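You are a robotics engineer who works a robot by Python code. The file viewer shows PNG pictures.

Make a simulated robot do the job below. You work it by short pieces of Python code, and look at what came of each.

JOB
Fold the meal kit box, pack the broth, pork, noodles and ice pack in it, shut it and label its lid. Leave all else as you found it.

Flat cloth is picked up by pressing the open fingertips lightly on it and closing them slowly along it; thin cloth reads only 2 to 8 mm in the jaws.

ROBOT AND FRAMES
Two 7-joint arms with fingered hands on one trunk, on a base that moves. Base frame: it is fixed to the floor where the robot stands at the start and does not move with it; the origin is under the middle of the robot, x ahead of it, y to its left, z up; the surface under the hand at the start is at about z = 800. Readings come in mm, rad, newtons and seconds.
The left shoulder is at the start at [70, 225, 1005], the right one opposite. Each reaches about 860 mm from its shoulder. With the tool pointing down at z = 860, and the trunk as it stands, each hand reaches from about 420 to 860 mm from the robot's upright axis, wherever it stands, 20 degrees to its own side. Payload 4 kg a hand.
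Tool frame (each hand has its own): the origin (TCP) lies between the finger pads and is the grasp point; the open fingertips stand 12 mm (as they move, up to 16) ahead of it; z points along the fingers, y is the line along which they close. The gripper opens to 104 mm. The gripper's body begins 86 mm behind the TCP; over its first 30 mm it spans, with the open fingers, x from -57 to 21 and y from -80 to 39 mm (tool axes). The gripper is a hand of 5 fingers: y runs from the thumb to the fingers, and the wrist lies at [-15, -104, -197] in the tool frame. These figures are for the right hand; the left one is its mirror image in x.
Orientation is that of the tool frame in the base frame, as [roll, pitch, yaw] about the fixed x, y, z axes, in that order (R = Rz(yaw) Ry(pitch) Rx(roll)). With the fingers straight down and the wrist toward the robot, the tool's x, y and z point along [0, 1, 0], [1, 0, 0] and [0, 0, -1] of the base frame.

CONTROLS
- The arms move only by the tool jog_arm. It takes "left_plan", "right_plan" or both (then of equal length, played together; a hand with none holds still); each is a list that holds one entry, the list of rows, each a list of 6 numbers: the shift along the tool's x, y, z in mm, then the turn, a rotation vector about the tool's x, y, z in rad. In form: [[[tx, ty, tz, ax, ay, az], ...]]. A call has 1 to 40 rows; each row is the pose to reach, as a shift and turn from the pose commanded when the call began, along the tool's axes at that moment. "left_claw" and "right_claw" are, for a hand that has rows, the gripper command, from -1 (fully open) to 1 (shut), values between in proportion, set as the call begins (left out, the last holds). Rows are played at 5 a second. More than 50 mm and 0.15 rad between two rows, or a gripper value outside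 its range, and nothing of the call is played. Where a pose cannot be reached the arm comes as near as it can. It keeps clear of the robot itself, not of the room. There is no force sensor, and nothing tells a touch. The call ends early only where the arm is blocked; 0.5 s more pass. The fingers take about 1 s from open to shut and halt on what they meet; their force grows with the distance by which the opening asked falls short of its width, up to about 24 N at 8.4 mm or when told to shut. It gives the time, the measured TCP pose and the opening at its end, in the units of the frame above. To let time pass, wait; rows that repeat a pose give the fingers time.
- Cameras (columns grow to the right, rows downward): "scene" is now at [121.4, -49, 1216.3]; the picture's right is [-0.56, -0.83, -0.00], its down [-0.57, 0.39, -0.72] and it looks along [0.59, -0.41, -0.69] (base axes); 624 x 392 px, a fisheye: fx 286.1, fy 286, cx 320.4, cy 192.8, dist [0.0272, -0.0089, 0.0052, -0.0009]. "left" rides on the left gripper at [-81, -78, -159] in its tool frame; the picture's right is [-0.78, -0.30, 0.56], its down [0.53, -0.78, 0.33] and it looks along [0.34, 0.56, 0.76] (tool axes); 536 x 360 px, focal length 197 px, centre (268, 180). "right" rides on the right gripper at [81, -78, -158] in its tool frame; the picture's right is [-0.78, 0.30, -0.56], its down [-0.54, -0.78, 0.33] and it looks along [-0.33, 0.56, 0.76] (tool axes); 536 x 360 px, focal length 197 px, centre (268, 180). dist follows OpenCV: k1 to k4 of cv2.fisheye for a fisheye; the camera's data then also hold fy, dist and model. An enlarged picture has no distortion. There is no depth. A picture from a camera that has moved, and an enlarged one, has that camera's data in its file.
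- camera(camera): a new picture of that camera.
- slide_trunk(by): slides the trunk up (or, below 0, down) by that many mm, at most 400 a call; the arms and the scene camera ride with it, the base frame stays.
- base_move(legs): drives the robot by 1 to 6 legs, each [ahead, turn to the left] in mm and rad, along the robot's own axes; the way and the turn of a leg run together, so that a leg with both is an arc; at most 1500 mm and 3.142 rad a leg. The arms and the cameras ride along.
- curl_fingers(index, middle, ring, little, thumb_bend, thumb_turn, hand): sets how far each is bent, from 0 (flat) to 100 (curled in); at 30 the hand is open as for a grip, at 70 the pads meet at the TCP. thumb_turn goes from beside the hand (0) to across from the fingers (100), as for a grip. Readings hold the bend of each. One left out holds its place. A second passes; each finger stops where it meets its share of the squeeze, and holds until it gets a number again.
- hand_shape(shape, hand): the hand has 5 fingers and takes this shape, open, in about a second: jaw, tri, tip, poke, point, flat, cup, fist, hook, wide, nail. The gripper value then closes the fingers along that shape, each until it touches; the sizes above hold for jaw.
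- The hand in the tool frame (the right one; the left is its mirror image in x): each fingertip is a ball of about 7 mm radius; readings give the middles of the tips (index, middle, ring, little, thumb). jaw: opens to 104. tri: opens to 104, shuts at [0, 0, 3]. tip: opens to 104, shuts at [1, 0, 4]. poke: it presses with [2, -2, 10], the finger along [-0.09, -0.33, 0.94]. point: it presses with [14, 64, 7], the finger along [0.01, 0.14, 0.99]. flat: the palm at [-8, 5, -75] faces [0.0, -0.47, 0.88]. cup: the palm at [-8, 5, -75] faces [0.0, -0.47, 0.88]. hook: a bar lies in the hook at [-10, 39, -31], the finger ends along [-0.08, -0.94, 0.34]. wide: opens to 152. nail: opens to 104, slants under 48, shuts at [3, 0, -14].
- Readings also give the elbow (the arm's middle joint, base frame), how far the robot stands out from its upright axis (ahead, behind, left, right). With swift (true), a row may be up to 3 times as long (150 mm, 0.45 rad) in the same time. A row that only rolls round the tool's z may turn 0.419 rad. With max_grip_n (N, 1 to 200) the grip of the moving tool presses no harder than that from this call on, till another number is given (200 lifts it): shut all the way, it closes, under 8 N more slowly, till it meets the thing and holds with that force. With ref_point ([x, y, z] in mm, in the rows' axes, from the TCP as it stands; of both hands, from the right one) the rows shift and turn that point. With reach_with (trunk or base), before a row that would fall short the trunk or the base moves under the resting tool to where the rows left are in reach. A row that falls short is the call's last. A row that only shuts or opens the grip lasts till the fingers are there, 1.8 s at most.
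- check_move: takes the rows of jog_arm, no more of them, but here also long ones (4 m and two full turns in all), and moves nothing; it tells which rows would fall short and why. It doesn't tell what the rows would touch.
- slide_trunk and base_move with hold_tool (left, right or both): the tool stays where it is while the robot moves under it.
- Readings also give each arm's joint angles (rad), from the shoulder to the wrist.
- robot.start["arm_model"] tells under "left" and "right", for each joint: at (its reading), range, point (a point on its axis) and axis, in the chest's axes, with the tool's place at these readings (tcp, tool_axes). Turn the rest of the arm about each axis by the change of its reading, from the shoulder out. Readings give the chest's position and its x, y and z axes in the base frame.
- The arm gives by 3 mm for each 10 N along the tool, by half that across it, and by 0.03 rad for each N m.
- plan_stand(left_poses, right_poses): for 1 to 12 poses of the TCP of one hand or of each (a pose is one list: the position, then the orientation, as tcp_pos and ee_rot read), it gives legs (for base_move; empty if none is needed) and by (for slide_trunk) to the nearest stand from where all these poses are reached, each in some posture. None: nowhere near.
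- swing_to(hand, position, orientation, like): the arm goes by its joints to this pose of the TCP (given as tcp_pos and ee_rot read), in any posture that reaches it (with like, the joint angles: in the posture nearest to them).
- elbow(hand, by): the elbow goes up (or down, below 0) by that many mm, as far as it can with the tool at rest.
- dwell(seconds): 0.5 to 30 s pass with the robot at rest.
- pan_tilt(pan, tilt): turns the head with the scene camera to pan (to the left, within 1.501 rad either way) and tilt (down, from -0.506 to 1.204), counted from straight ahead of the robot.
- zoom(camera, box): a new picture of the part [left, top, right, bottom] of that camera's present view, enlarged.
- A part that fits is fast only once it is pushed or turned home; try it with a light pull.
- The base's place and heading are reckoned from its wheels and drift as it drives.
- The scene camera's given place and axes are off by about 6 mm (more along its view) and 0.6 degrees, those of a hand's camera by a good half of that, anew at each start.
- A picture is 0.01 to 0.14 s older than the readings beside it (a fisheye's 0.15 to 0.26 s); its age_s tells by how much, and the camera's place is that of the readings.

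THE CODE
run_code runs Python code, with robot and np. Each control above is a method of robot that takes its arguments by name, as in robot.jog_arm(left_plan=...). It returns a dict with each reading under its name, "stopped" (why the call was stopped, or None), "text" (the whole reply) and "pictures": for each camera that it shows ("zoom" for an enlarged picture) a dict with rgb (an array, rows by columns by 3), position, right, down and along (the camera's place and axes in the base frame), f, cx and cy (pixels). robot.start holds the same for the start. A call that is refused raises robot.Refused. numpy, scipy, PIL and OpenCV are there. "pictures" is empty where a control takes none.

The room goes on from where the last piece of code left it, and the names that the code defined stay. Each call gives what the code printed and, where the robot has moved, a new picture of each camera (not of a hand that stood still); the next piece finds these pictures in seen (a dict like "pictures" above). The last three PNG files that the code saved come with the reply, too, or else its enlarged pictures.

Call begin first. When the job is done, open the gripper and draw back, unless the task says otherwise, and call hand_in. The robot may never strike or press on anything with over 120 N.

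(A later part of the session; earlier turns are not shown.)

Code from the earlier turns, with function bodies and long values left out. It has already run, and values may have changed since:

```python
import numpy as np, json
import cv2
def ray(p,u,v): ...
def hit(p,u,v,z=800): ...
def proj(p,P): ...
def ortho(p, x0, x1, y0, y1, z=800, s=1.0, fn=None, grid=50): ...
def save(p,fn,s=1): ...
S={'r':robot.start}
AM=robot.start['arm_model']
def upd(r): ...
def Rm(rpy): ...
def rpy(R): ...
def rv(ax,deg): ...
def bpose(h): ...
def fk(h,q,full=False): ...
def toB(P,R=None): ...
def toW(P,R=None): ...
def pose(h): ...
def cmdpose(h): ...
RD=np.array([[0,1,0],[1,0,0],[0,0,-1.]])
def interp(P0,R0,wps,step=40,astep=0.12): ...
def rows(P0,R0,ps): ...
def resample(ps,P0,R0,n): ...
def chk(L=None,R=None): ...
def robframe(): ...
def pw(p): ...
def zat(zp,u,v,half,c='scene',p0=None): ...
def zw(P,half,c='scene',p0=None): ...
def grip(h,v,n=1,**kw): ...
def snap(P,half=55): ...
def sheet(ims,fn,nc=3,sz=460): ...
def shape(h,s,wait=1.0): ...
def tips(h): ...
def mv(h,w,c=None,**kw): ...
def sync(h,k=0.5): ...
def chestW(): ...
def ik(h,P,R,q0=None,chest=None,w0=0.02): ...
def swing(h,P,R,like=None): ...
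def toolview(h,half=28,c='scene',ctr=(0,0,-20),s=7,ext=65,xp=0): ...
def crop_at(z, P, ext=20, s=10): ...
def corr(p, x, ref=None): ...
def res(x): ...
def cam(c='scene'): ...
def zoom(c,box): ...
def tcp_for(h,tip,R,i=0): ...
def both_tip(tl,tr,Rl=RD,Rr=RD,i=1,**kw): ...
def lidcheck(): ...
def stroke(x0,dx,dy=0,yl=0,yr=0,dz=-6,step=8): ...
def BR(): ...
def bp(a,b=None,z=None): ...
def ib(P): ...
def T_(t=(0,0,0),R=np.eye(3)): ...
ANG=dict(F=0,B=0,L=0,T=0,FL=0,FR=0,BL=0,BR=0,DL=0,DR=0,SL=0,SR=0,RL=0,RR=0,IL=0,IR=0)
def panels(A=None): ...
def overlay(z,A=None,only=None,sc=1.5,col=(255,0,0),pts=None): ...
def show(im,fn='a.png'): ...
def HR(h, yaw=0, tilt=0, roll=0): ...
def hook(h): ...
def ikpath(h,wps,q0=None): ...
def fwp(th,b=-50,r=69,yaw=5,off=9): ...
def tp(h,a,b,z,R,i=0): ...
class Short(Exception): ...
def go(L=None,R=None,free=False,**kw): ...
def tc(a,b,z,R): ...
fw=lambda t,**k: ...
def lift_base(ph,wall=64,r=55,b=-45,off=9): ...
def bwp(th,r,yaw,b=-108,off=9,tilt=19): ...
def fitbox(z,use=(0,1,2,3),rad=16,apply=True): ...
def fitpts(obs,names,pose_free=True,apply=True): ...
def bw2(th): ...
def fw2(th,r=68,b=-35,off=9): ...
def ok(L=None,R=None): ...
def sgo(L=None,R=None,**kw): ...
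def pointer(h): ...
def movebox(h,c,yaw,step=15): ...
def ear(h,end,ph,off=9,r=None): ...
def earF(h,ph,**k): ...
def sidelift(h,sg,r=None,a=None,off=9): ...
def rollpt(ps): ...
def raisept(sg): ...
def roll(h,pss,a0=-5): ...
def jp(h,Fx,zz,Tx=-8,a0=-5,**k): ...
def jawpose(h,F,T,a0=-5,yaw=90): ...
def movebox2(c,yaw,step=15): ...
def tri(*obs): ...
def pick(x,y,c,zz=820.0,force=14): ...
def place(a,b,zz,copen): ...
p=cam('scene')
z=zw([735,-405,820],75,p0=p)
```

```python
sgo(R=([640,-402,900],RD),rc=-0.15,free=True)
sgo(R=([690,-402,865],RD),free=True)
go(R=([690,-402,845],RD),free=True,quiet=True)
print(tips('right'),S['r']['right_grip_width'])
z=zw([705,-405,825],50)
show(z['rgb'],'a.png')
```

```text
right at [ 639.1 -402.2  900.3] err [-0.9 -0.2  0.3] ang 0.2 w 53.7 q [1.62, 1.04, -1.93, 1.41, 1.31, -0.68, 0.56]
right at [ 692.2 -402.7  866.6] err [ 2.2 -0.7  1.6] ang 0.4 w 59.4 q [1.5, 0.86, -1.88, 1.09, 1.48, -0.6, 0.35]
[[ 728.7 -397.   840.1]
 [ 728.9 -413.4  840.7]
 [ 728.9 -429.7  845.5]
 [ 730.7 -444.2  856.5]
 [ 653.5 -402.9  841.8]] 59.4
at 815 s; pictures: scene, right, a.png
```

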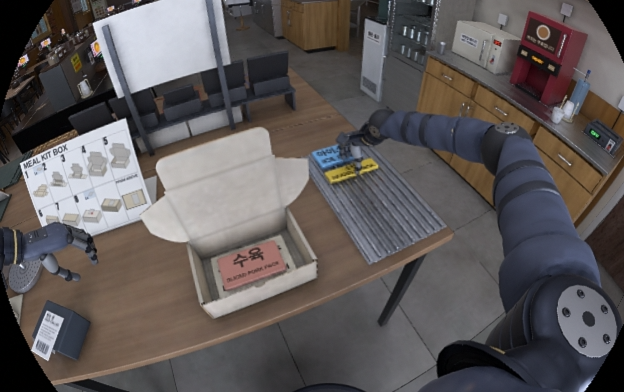

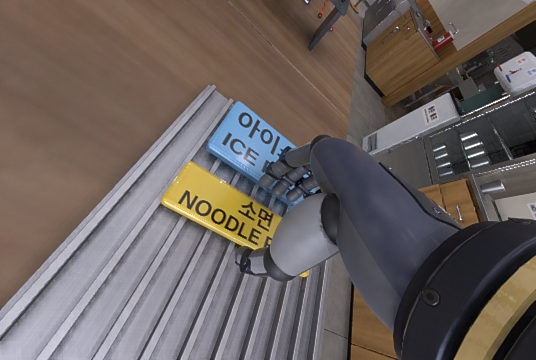

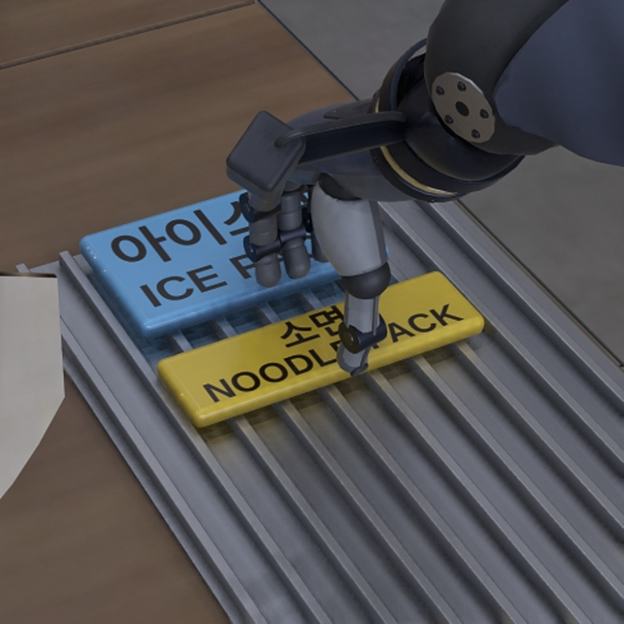

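```python
go(R=([689,-402,836],RD),free=True,quiet=True)
go(R=([689,-402,821],RD),step=5)
print(tips('right')[[0,1,2,4]])
r=grip('right',1,8,max_grip_n=14);print(r['right_grip_width'],tips('right')[[0,1,2,4]])
go(R=([689,-402,856],RD),step=6);print(S['r']['right_grip_width'],tips('right')[[0,1,2,4]])
z=zw([705,-405,835],55)
show(z['rgb'],'a.png')
```

```text
right at [ 690.9 -401.7  823.7] err [1.9 0.3 2.7] ang 0.4 w 60.0 q [1.43, 0.82, -1.92, 1.03, 1.47, -0.51, 0.38]
[[ 728.3 -396.4  819.2]
 [ 728.3 -412.8  819.8]
 [ 728.1 -429.1  824.6]
 [ 651.4 -400.7  820.5]]
40.3 [[ 715.3 -394.9  819.9]
 [ 715.3 -412.   819.8]
 [ 715.8 -429.8  824.4]
 [ 658.5 -399.8  821.2]]
right at [ 689.3 -402.2  855.6] err [ 0.3 -0.2 -0.4] ang 0.2 w 40.3 q [1.49, 0.85, -1.9, 1.09, 1.46, -0.58, 0.39]
40.3 [[ 715.  -395.9  851.4]
 [ 715.1 -413.   851.3]
 [ 715.6 -430.8  855.9]
 [ 658.2 -400.8  852.9]]
at 821 s; pictures: scene, right, a.png
```

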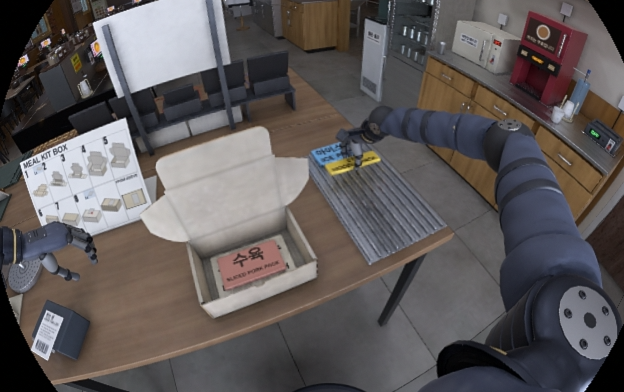

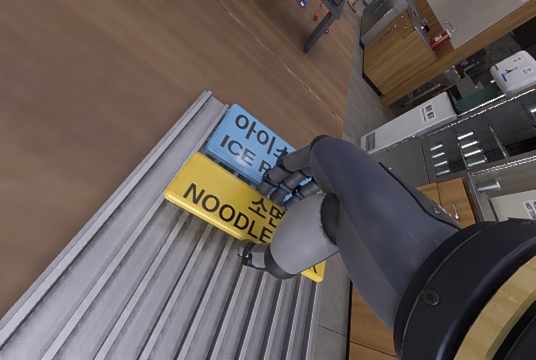

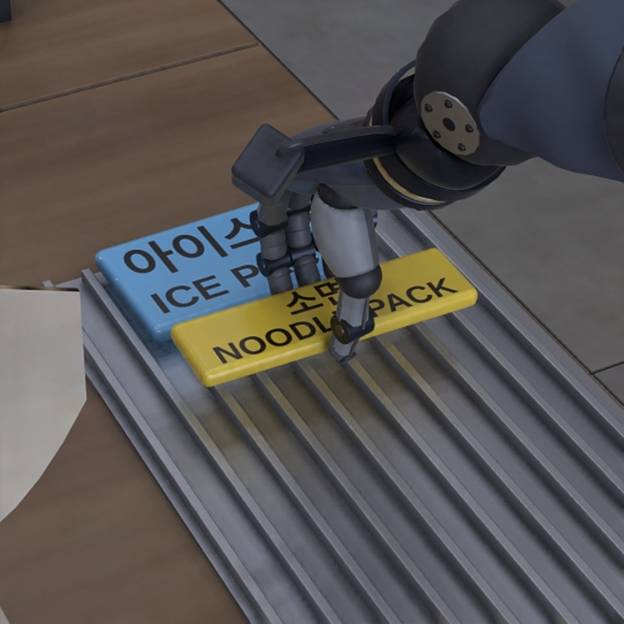

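```python
r=upd(robot.pan_tilt(pan=-0.1,tilt=0.85))
place(3,6,44,-0.2)
z=zw(bp(0,0,50),80)
show(z['rgb'],'a.png')
o=ortho(z,380,620,-190,130,843,3,'b.png',20)
```

```text
right at [493.6 -23.6 919.5] err [-0.3  0.4  1. ] ang 0.3 w 40.0 q [1.58, 0.42, -1.82, 2.0, 0.82, -1.41, 1.73]
right at [501.5 -21.1 869.1] err [ 2.5  2.9 -0.4] ang 0.2 w 39.8 q [1.48, 0.39, -1.88, 1.93, 0.7, -1.35, 1.76]
right at [498.8 -24.9 844.4] err [-0.2 -0.9 -0.1] ang 0.4 w 40.1 q [1.44, 0.39, -1.91, 1.91, 0.64, -1.32, 1.77]
62.6 [[ 40.7  11.4  39.8]
 [ 41.8  -6.7  40.4]
 [-36.4   5.7  40.9]]
right at [493.3 -23.9 921.7] err [-0.6  0.1 -0.8] ang 0.2 w 62.6 q [1.57, 0.43, -1.81, 2.01, 0.81, -1.41, 1.72]
right at [ 560.2 -400.   921.1] err [0.2 0.  1.1] ang 0.4 w 62.6 q [1.6, 1.29, -1.84, 1.76, 1.14, -0.77, 0.67]
at 839 s; pictures: scene, right, a.png, b.png
```

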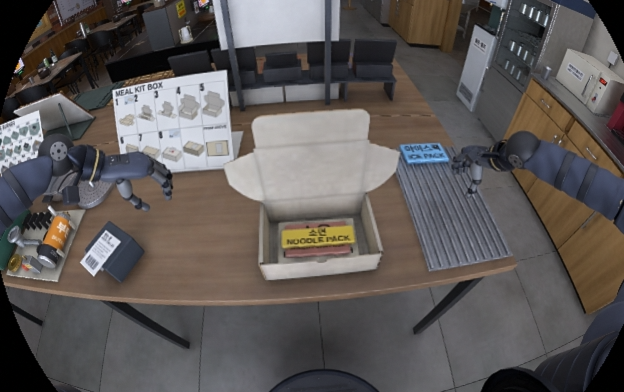

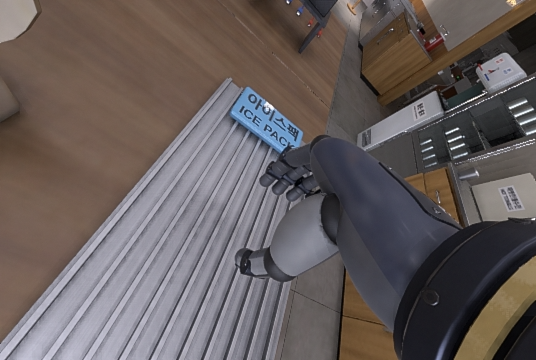

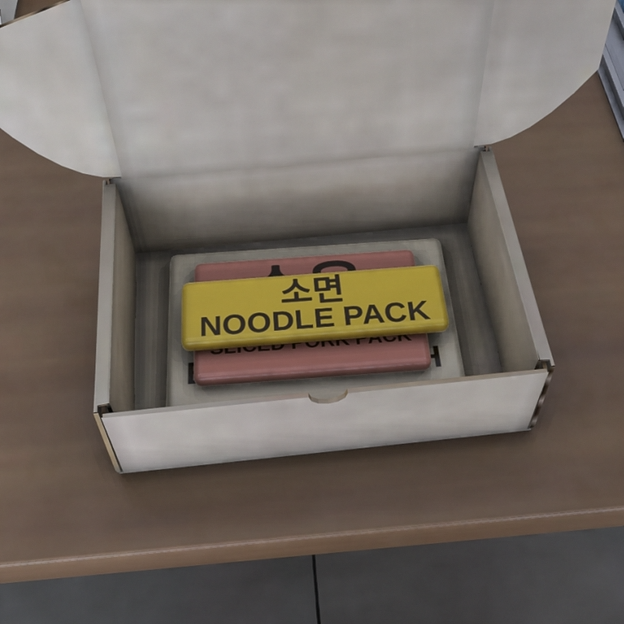

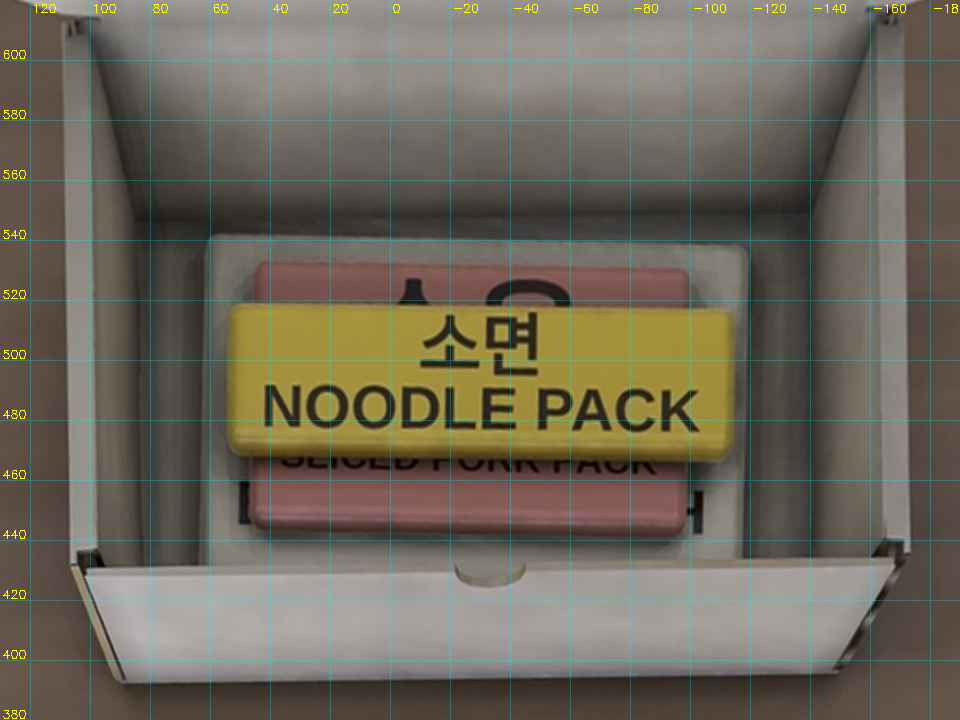

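```python
print(ok(None,[([700,-400,900],RD),([781,-400,865],RD),([781,-400,820],RD)]))
print(S['r']['chest_position'] if 'chest_position' in S['r'] else [k for k in S['r']])
```

```text
right hand would fall short: row 2, 3 (row 2: joint 4 at its end (1 is at the shoulder); short by 11.0 mm and 0.0 rad; the last pose is in reach with the trunk moved by -150.0 mm; with reach_with the robot looks for a place from which the rows are in reach)
False
['stopped', 'text', 't', 'left_tcp_pos', 'left_ee_rot', 'left_grip_width', 'left_shape', 'left_bend', 'left_fingertips', 'left_joint angles', 'left_elbow', 'right_tcp_pos', 'right_ee_rot', 'right_grip_width', 'right_shape', 'right_bend', 'right_fingertips', 'right_joint angles', 'right_elbow', "right joints allow a turn about the tool's z of", 'trunk travel left (down, up)', 'robot x, y, heading', 'stands out', 'chest position', 'chest axes', 'head pan, tilt', 'pictures']
at 839 s; pictures: scene
```

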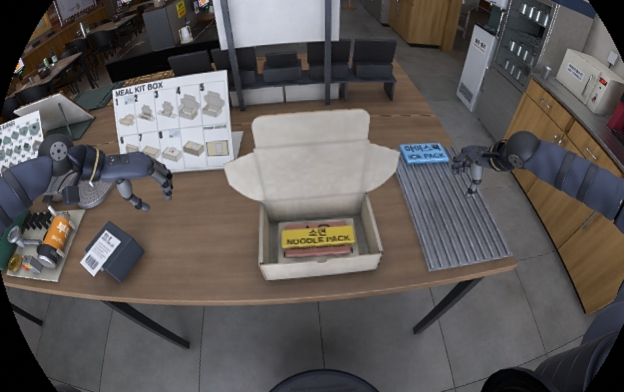

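```python
r=upd(robot.base_move(legs=[[60,0]]));CMD={'left':None,'right':None}
print(r['stopped'],r['robot x, y, heading'])
print(ok(None,[([700,-400,900],RD),([781,-400,865],RD),([781,-400,820],RD)]))
r=upd(robot.pan_tilt(pan=-0.45,tilt=0.8))
z=zw([770,-405,820],70)
o=ortho(z,660,880,-540,-270,823,3,'b.png',20)
```

```text
None [1118.5, 227.1, -1.955]
True
at 842 s; pictures: scene, right, left, b.png
```

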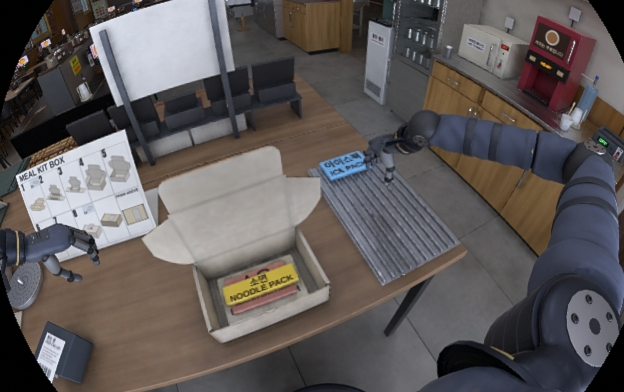

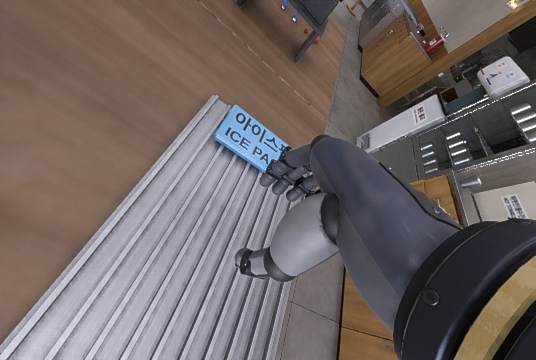

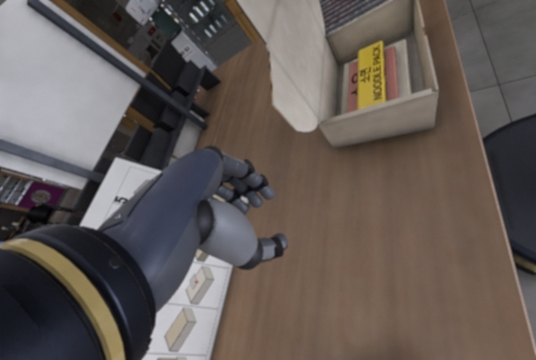

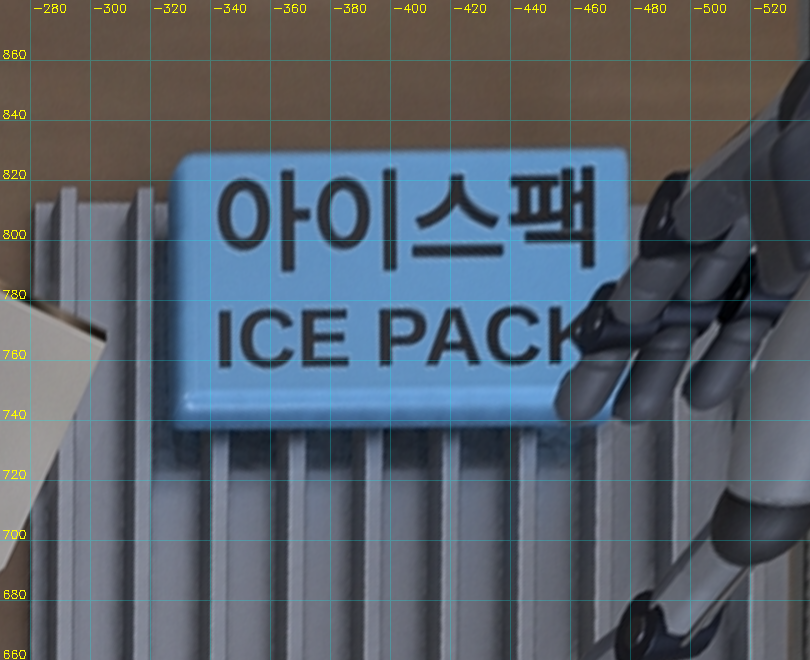

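```python
sgo(R=([700,-400,900],RD),rc=-1,free=True)
pick(787,-399,-1,zz=821)
z=zw([780,-405,845],55)
show(z['rgb'],'a.png')
```

```text
right at [ 698.5 -399.9  898.3] err [-1.5  0.1 -1.7] ang 0.3 w 96.6 q [1.52, 1.05, -1.81, 1.42, 1.25, -0.7, 0.56]
right at [ 786.9 -399.9  865.1] err [-0.1 -0.9  0.1] ang 0.2 w 96.6 q [1.39, 0.73, -1.72, 0.84, 1.54, -0.64, 0.18]
[[ 844.1 -391.5  834.3]
 [ 845.8 -408.8  833.6]
 [ 845.5 -424.5  836.7]
 [ 727.4 -397.8  837.1]] 96.6
right at [ 786.1 -400.7  821.1] err [-0.9 -1.7  0.1] ang 0.3 w 96.6 q [1.29, 0.66, -1.68, 0.72, 1.57, -0.57, 0.09]
80.0 [[ 832.5 -392.3  819.4]
 [ 832.8 -409.4  818.7]
 [ 833.3 -425.5  823.1]
 [ 737.7 -398.8  820. ]]
right at [ 788.7 -399.2  854.7] err [ 1.7 -0.2 -1.3] ang 0.3 w 79.7 q [1.35, 0.71, -1.68, 0.81, 1.52, -0.63, 0.16]
79.7 [[ 834.5 -392.6  851.3]
 [ 834.8 -409.7  850.6]
 [ 835.3 -426.3  854.8]
 [ 739.9 -401.2  852. ]]
at 854 s; pictures: scene, right, a.png
```

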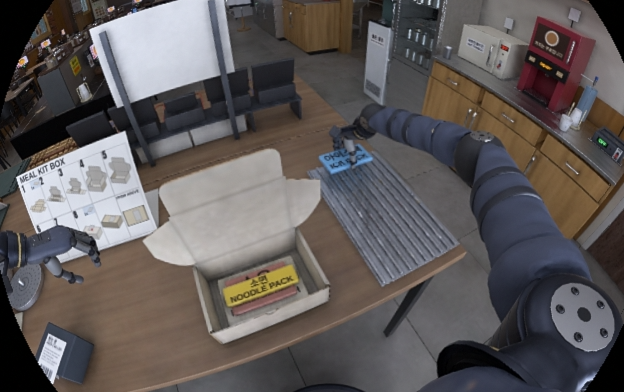

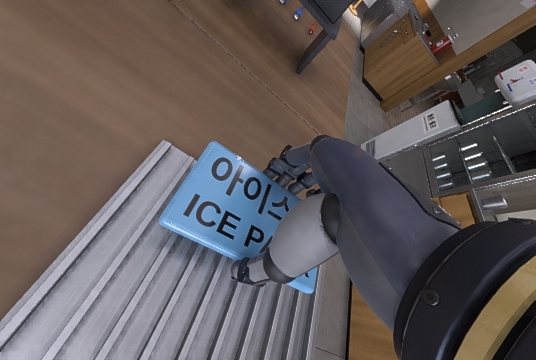

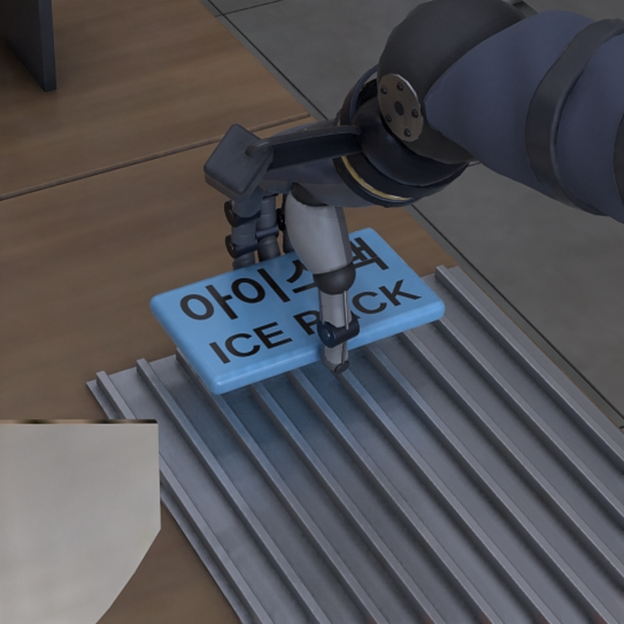

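```python
sgo(R=[([780,-400,915],RD),([650,-400,920],RD)],step=15,free=True)
r=upd(robot.base_move(legs=[[-60,0]]));CMD={'left':None,'right':None}
print(r['stopped'],r['robot x, y, heading'])
r=upd(robot.pan_tilt(pan=-0.1,tilt=0.85))
z=zw(bp(0,0,50),80)
show(overlay(z),'a.png')
o=ortho(z,380,620,-190,130,843,3,'b.png',20)
print(ANG, S['r']['right_grip_width'])
```

```text
right at [ 650.5 -399.8  917.3] err [ 0.5  0.2 -2.7] ang 0.4 w 78.3 q [1.49, 1.21, -1.73, 1.64, 1.14, -0.77, 0.63]
None [1137.0, 285.2, -1.955]
{'F': np.float64(86.67583890920898), 'B': np.float64(90.62655528943277), 'L': 0, 'T': 0, 'FL': 87, 'FR': 88, 'BL': 87, 'BR': 87, 'DL': 0, 'DR': 0, 'SL': 90, 'SR': 90, 'RL': 90, 'RR': 90, 'IL': 90, 'IR': 90} 77.6
at 859 s; pictures: scene, right, left, a.png, b.png
```

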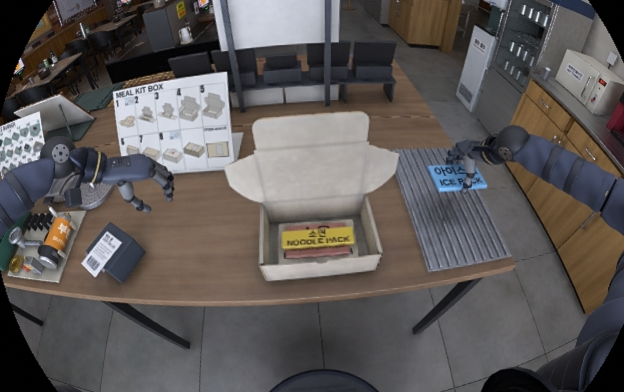

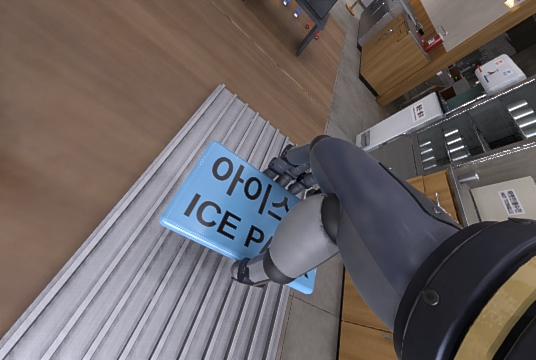

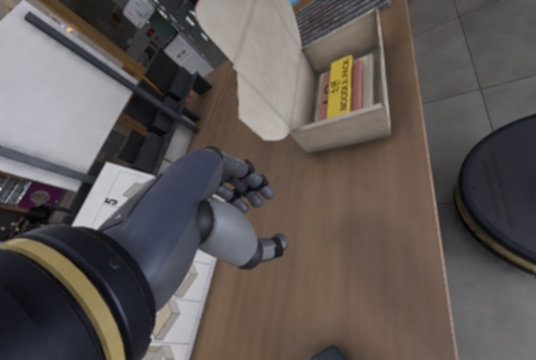

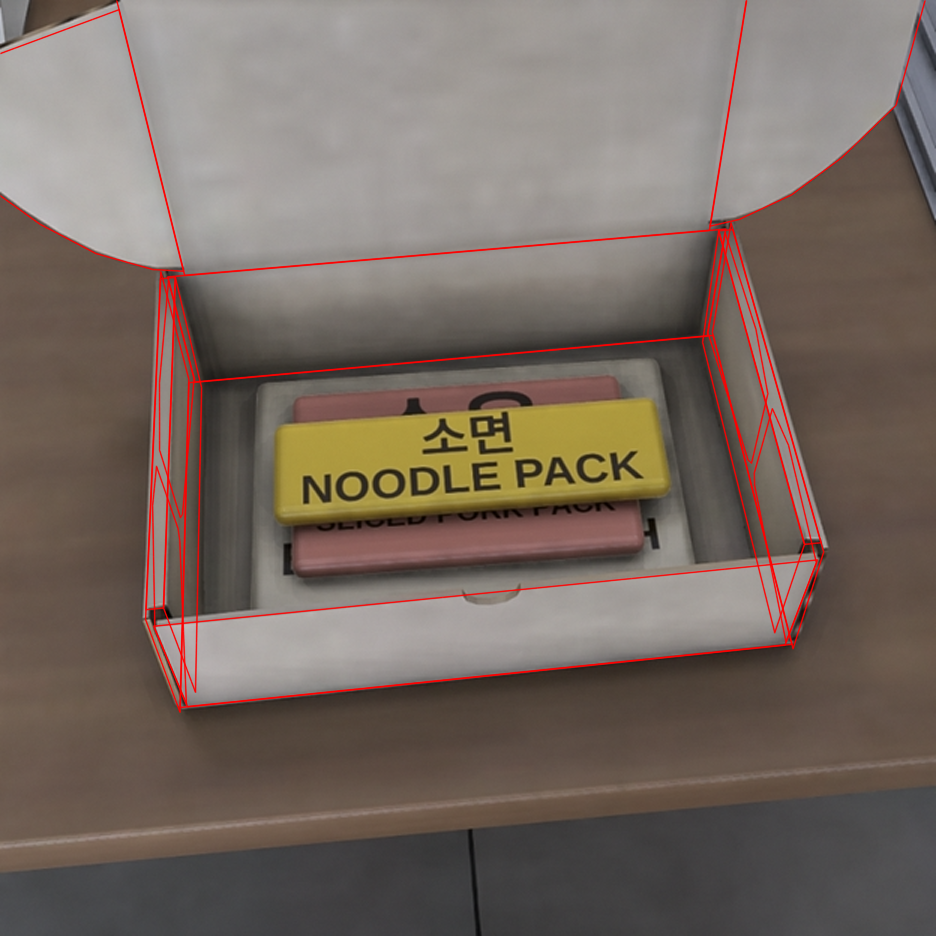

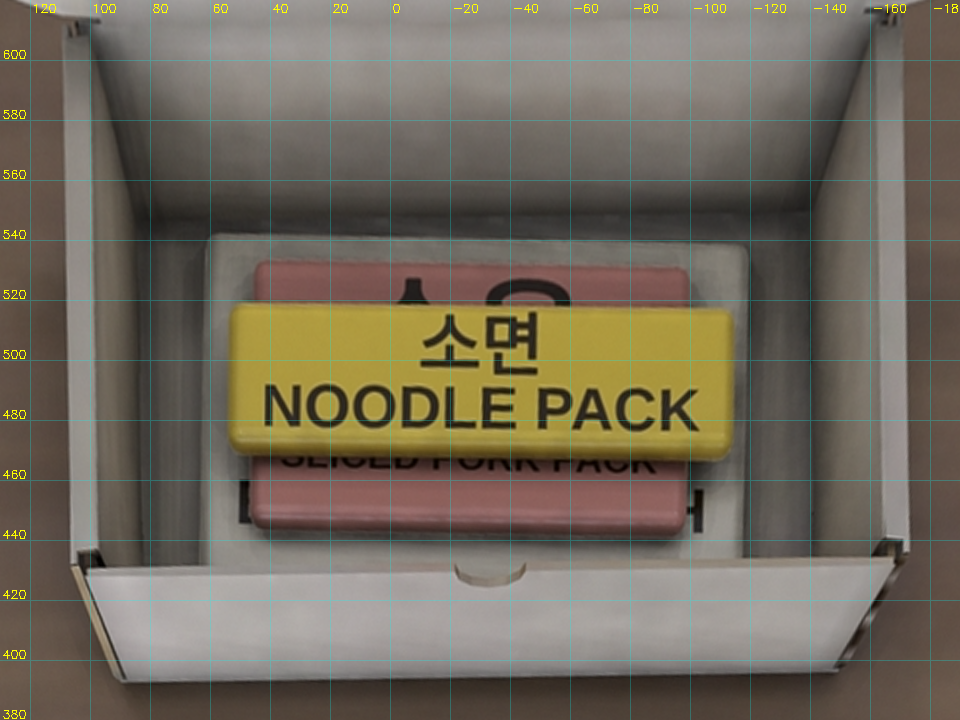

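```python
place(2,4,54.5,-1)
z=zw(bp(0,0,50),80)
show(z['rgb'],'a.png')
o=ortho(z,380,620,-190,130,857,3,'b.png',20)
```

```text
right at [491.8 -25.8 917.3] err [-1.1  0.2 -1.2] ang 0.2 w 78.5 q [1.4, 0.44, -1.67, 2.0, 0.71, -1.5, 1.63]
right at [498.  -25.1 879. ] err [ 0.   0.9 -1. ] ang 0.1 w 78.5 q [1.35, 0.44, -1.73, 1.94, 0.63, -1.43, 1.64]
right at [498.  -24.4 855.7] err [0.  1.5 0.7] ang 0.3 w 77.7 q [1.3, 0.43, -1.75, 1.91, 0.58, -1.4, 1.65]
96.8 [[ 60.8   8.4  51.7]
 [ 61.2  -8.6  51.3]
 [-58.    3.   54.4]]
right at [491.8 -26.  924.6] err [-1.2  0.1  2.1] ang 0.3 w 96.8 q [1.41, 0.45, -1.66, 2.01, 0.72, -1.51, 1.62]
right at [ 559.2 -402.7  919.3] err [-0.8 -2.7 -0.7] ang 0.2 w 96.8 q [1.4, 1.29, -1.64, 1.74, 1.1, -0.8, 0.65]
at 877 s; pictures: scene, right, a.png, b.png
```

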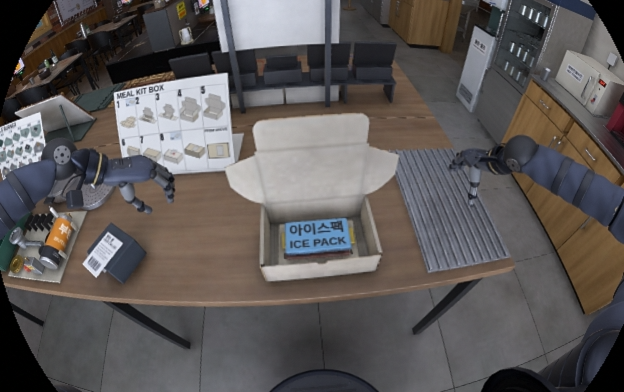

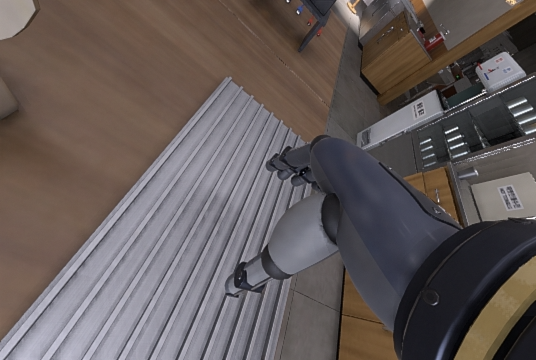

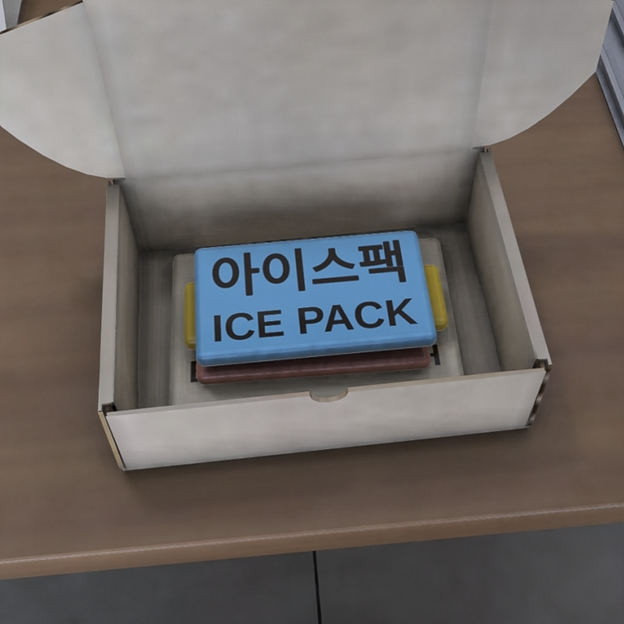

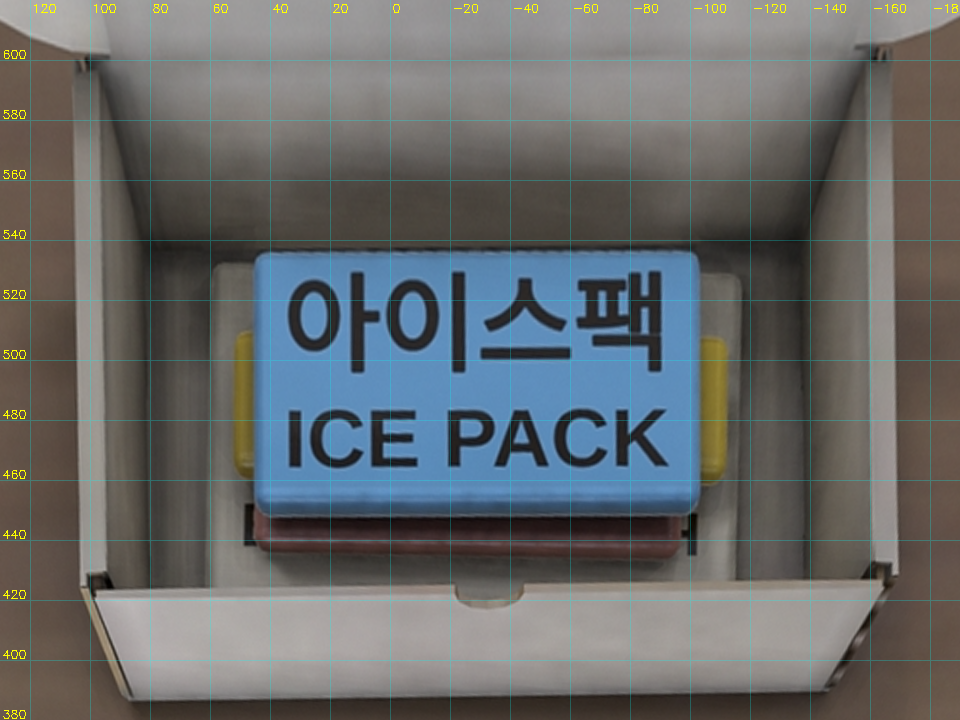

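```python
r=upd(robot.pan_tilt(pan=0.35,tilt=0.6))
p=cam('scene')
c=proj(p,[810,340,860]);print(c)
z=zoom('scene',[int(c[0]-75),int(c[1]-70),int(c[0]+75),int(c[1]+50)])
show(cv2.resize(z['rgb'],None,fx=2,fy=2,interpolation=cv2.INTER_CUBIC),'a.png')
```

```text
[306.  212.3]
at 882 s; pictures: scene, a.png
```

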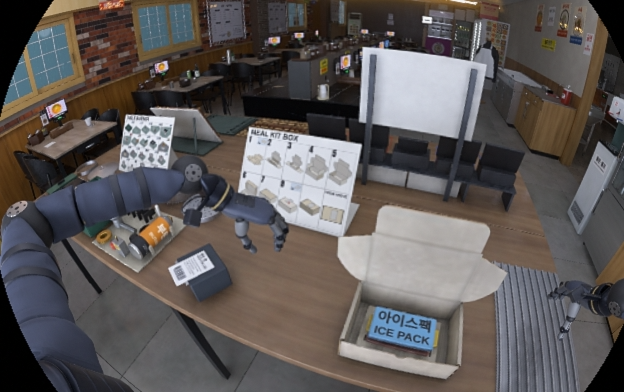

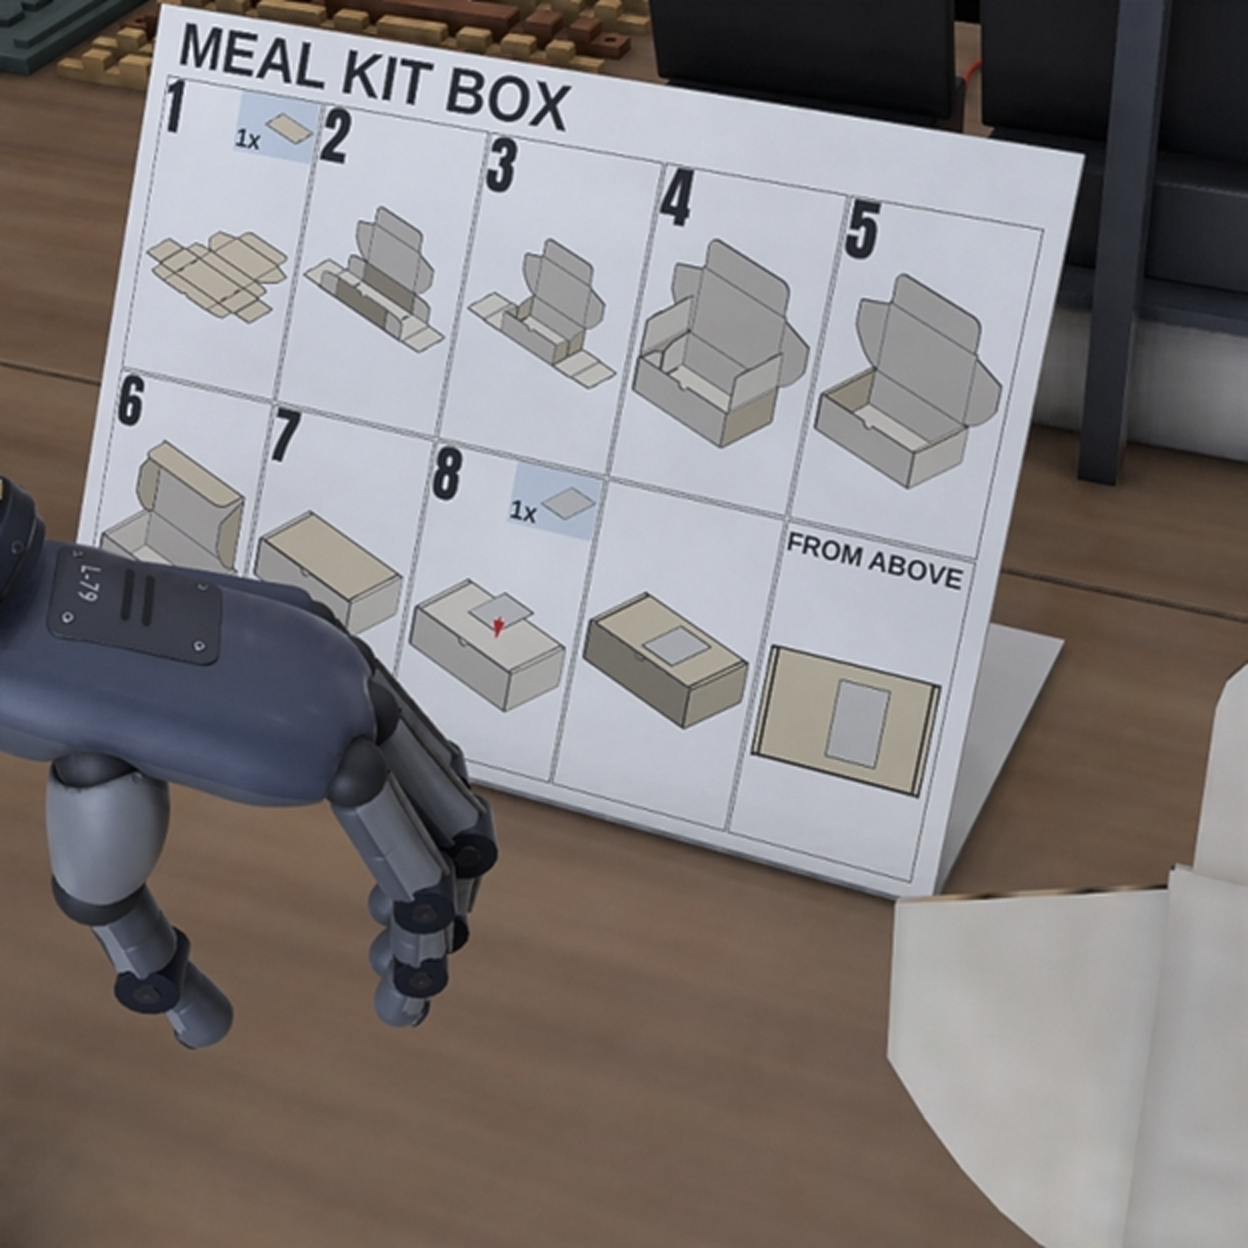

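```python
r=upd(robot.pan_tilt(pan=-0.05,tilt=0.55))
z=zw(bp(60,0,180),115)
show(overlay(z),'a.png')
print(S['r']['trunk travel left (down, up)'],S['r']['stands out'])
```

```text
[-697.0, 243.0] [638.0, 270.0, 606.0, 602.0]
at 887 s; pictures: scene, a.png
```

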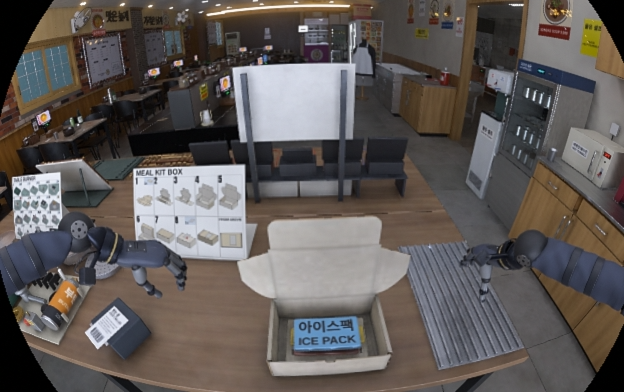

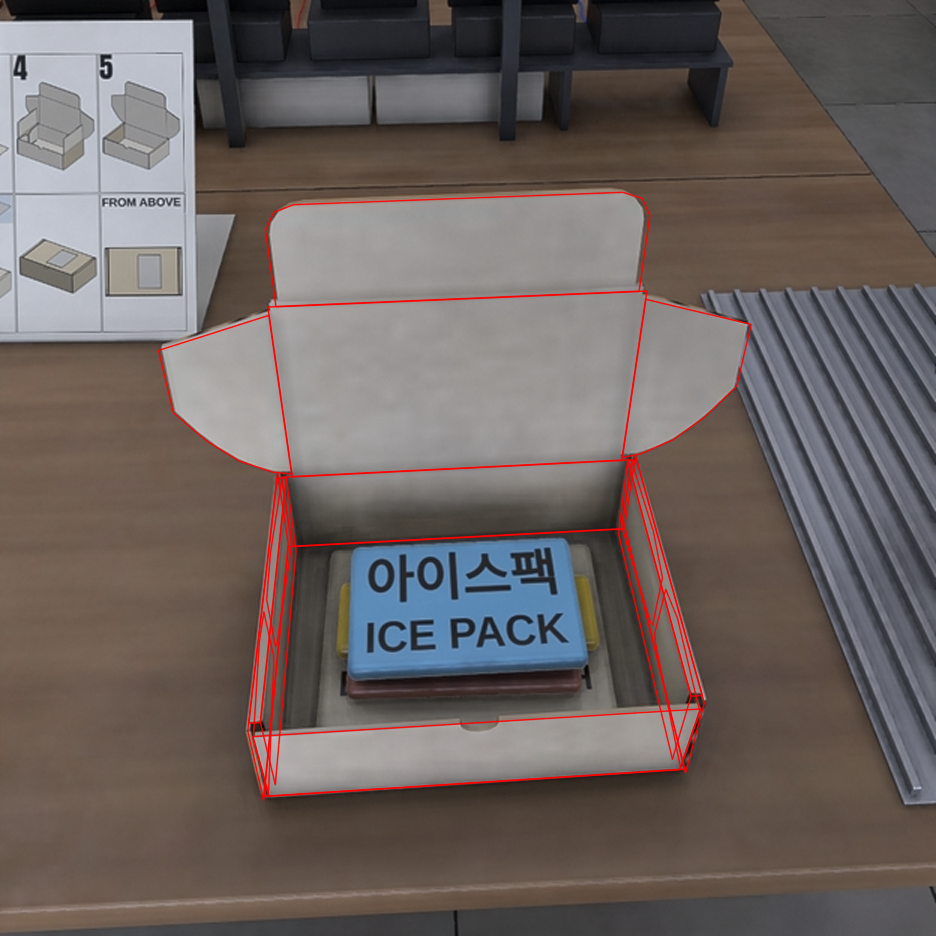

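```python
def lidpt(L,T,r):
    Ls=np.radians(L+ANG['B']-90);Ts=Ls+np.radians(T);a0=82-81.5*np.sin(np.radians(ANG['B']-90))
    return a0-163*np.sin(Ls)-r*np.sin(Ts),81.5+163*np.cos(Ls)+r*np.cos(Ts)
def tuckpose(L,T,tilt,r=62,b=-10,h='right',yaw=0):
    a,z=lidpt(L,T,r);R=HR(h,yaw,tilt);return (bp(a,b,z)-R@np.array([0,0,4.]),R)
TP=[(0,0,22),(5,12,32),(6,25,40),(2,40,46),(-3,60,54),(-8,80,60),(-10,95,65)]
print(AM['right']['range']);print(chestW()[0])
ikpath('right',[tc(60,-10,370,HR('right',0,20))]+[tuckpose(*t) for t in TP])
print()
ikpath('right',[tc(60,-10,370,HR('right',0,20))]+[tuckpose(*t) for t in TP],q0=[1.1,1.3,-0.9,1.9,1.5,-1.1,0.1])
```

```text
[[-1.15192, 2.96706], [-0.40143, 2.56563], [-2.56563, 2.56563], [0.03491, 2.51327], [-2.86234, 2.86234], [-2.00713, 2.00713], [-3.00197, 3.00197]]
[  -3.     0.5 1206.3]
[556.0, -39.0, 1170.0] [1.83, 0.49, -1.48, 1.99, 0.87, -1.57, 1.46] e 0.0 0.0 elb [357.0, -363.0, 1285.0] wr [391.0, -56.0, 1320.0]
[573.0, -39.0, 1111.0] [1.72, 0.5, -1.58, 2.0, 0.69, -1.51, 1.53] e 0.0 0.0 elb [363.0, -364.0, 1251.0] wr [403.0, -56.0, 1255.0]
[540.0, -40.0, 1107.0] [1.69, 0.5, -1.65, 2.2, 0.45, -1.64, 1.68] e 0.0 0.0 elb [363.0, -366.0, 1241.0] wr [347.0, -57.0, 1219.0]
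[523.0, -40.0, 1100.0] [1.66, 0.48, -1.74, 2.29, 0.24, -1.75, 1.77] e 0.0 0.0 elb [367.0, -360.0, 1230.0] wr [317.0, -57.0, 1184.0]
[525.0, -40.0, 1093.0] [1.63, 0.46, -1.82, 2.29, 0.07, -1.79, 1.81] e 0.0 0.0 elb [370.0, -355.0, 1221.0] wr [311.0, -57.0, 1155.0]
[528.0, -40.0, 1080.0] [1.59, 0.43, -1.95, 2.27, -0.16, -1.85, 1.87] e 0.0 0.0 elb [374.0, -345.0, 1206.0] wr [308.0, -57.0, 1112.0]
[535.0, -40.0, 1064.0] [1.55, 0.4, -2.05, 2.2, -0.33, -1.88, 1.92] e 0.0 0.0 elb [377.0, -337.0, 1191.0] wr [313.0, -57.0, 1072.0]
[538.0, -40.0, 1049.0] [1.51, 0.37, -2.12, 2.14, -0.46, -1.92, 1.97] e 0.0 0.0 elb [379.0, -327.0, 1177.0] wr [316.0, -57.0, 1038.0]

[556.0, -39.0, 1170.0] [1.49, 0.4, -1.1, 1.99, 0.64, -1.81, 1.21] e 0.0 0.0 elb [377.0, -338.0, 1189.0] wr [391.0, -56.0, 1320.0]
[573.0, -39.0, 1111.0] [1.38, 0.44, -1.2, 2.0, 0.49, -1.69, 1.26] e 0.0 0.0 elb [369.0, -348.0, 1154.0] wr [403.0, -56.0, 1255.0]
[540.0, -40.0, 1107.0] [1.33, 0.47, -1.29, 2.2, 0.26, -1.76, 1.36] e 0.0 0.0 elb [362.0, -357.0, 1141.0] wr [347.0, -57.0, 1219.0]
[523.0, -40.0, 1100.0] [1.3, 0.48, -1.4, 2.29, 0.04, -1.8, 1.43] e 0.0 0.0 elb [358.0, -360.0, 1129.0] wr [317.0, -57.0, 1184.0]
[525.0, -40.0, 1093.0] [1.27, 0.49, -1.49, 2.29, -0.14, -1.78, 1.47] e 0.0 0.0 elb [355.0, -363.0, 1120.0] wr [311.0, -57.0, 1155.0]
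[528.0, -40.0, 1080.0] [1.24, 0.5, -1.61, 2.27, -0.38, -1.75, 1.53] e 0.0 0.0 elb [349.0, -365.0, 1108.0] wr [308.0, -57.0, 1112.0]
[535.0, -40.0, 1064.0] [1.2, 0.5, -1.7, 2.2, -0.56, -1.73, 1.6] e 0.0 0.0 elb [345.0, -365.0, 1096.0] wr [313.0, -57.0, 1072.0]
[538.0, -40.0, 1049.0] [1.17, 0.49, -1.77, 2.14, -0.7, -1.72, 1.66] e 0.0 0.0 elb [342.0, -363.0, 1086.0] wr [316.0, -57.0, 1038.0]
at 887 s; pictures: none, as the robot has not moved
```

```python
r=upd(robot.base_move(legs=[[-100,0]]));CMD={'left':None,'right':None}
print(r['stopped'],chestW()[0])
r=upd(robot.pan_tilt(pan=-0.05,tilt=0.55))
z=zw(bp(40,0,170),100)
show(overlay(z),'a.png')
ikpath('right',[tc(60,-10,370,HR('right',0,20))]+[tuckpose(*t) for t in TP])
```

```text
None [-101.6    0.  1206.1]
[556.0, -39.0, 1170.0] [1.79, 0.42, -1.51, 1.63, 0.85, -1.36, 1.26] e 0.0 0.0 elb [271.0, -339.0, 1275.0] wr [391.0, -56.0, 1320.0]
[573.0, -39.0, 1111.0] [1.69, 0.42, -1.58, 1.63, 0.69, -1.28, 1.35] e 0.0 0.0 elb [276.0, -339.0, 1242.0] wr [403.0, -56.0, 1255.0]
[540.0, -40.0, 1107.0] [1.65, 0.48, -1.62, 1.86, 0.43, -1.37, 1.53] e 0.0 0.0 elb [270.0, -357.0, 1228.0] wr [348.0, -57.0, 1219.0]
[523.0, -40.0, 1100.0] [1.6, 0.49, -1.67, 1.97, 0.21, -1.45, 1.64] e 0.0 0.0 elb [269.0, -362.0, 1213.0] wr [317.0, -57.0, 1184.0]
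[525.0, -40.0, 1093.0] [1.56, 0.49, -1.72, 1.98, 0.04, -1.47, 1.7] e 0.0 0.0 elb [269.0, -361.0, 1200.0] wr [311.0, -57.0, 1155.0]
[528.0, -40.0, 1080.0] [1.51, 0.48, -1.8, 1.96, -0.19, -1.51, 1.79] e 0.0 0.0 elb [270.0, -357.0, 1182.0] wr [308.0, -57.0, 1112.0]
[535.0, -40.0, 1064.0] [1.45, 0.45, -1.86, 1.9, -0.36, -1.52, 1.87] e 0.0 0.0 elb [271.0, -351.0, 1164.0] wr [313.0, -57.0, 1072.0]
[538.0, -40.0, 1049.0] [1.41, 0.43, -1.91, 1.84, -0.49, -1.55, 1.93] e 0.0 0.0 elb [272.0, -344.0, 1149.0] wr [316.0, -57.0, 1038.0]
at 893 s; pictures: scene, right, left, a.png
```

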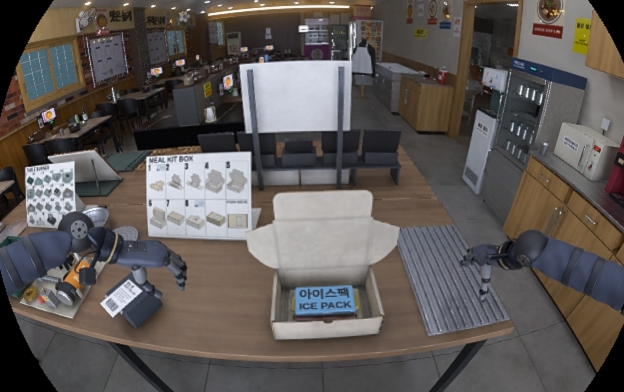

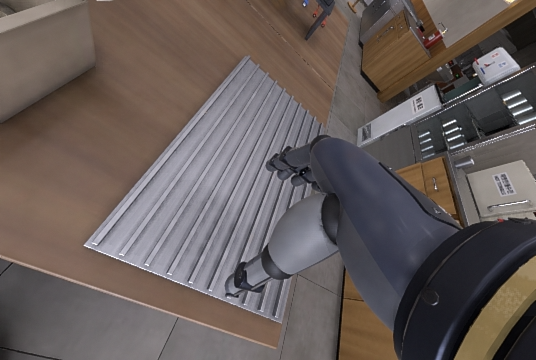

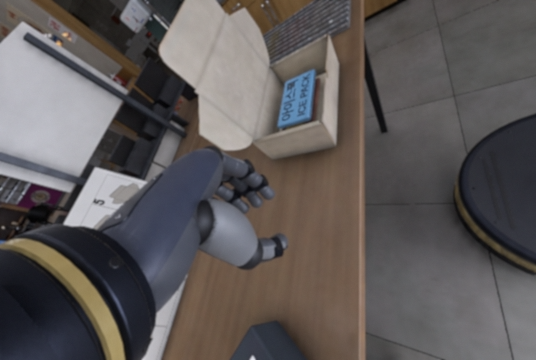

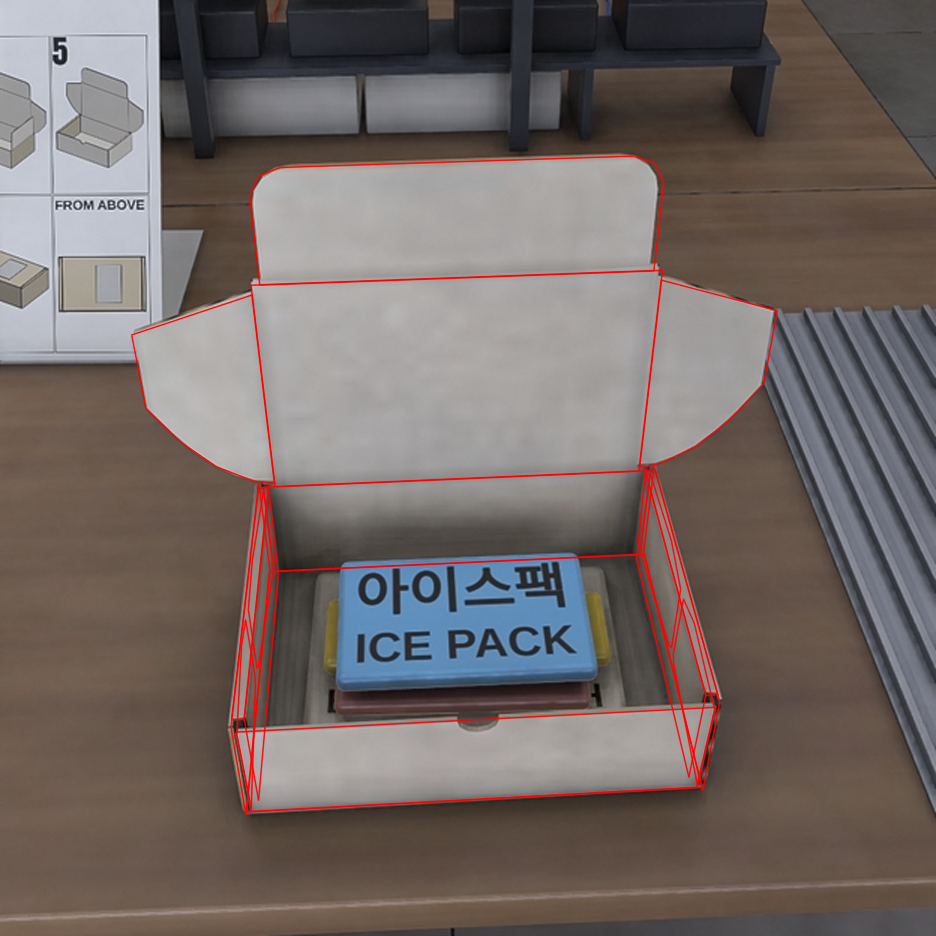

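```python
P0,R0=tuckpose(0,0,22,b=2)
sgo(R=[([450,-380,1050],RD),([480,-200,1170],HR('right',0,15)),(P0+[0,0,60],R0)],rc=0.0,free=True)
go(R=(P0,R0),step=12,free=True)
print(ib(tips('right')),S['r']['right_grip_width'],lidpt(0,0,62))
z=zw(bp(40,0,240),100)
show(overlay(z,only=['L','T','DL','DR']),'a.png')
```

```text
right at [ 571.4  -26.2 1169.1] err [-1.8  1.  -1.6] ang 0.1 w 51.8 q [1.76, 0.37, -1.49, 1.57, 0.78, -1.34, 1.25]
right at [ 573.9  -26.8 1110.9] err [0.8 0.3 0.2] ang 0.1 w 51.8 q [1.67, 0.39, -1.55, 1.61, 0.68, -1.3, 1.33]
[[110.    8.4 319. ]
 [109.9  -8.2 318.8]
 [108.4 -25.5 322.7]
 [106.6 -39.3 335.6]
 [ 47.6   2.2 295.1]] 51.8 (np.float64(78.64835053484317), np.float64(306.4865469198039))
at 902 s; pictures: scene, right, a.png
```

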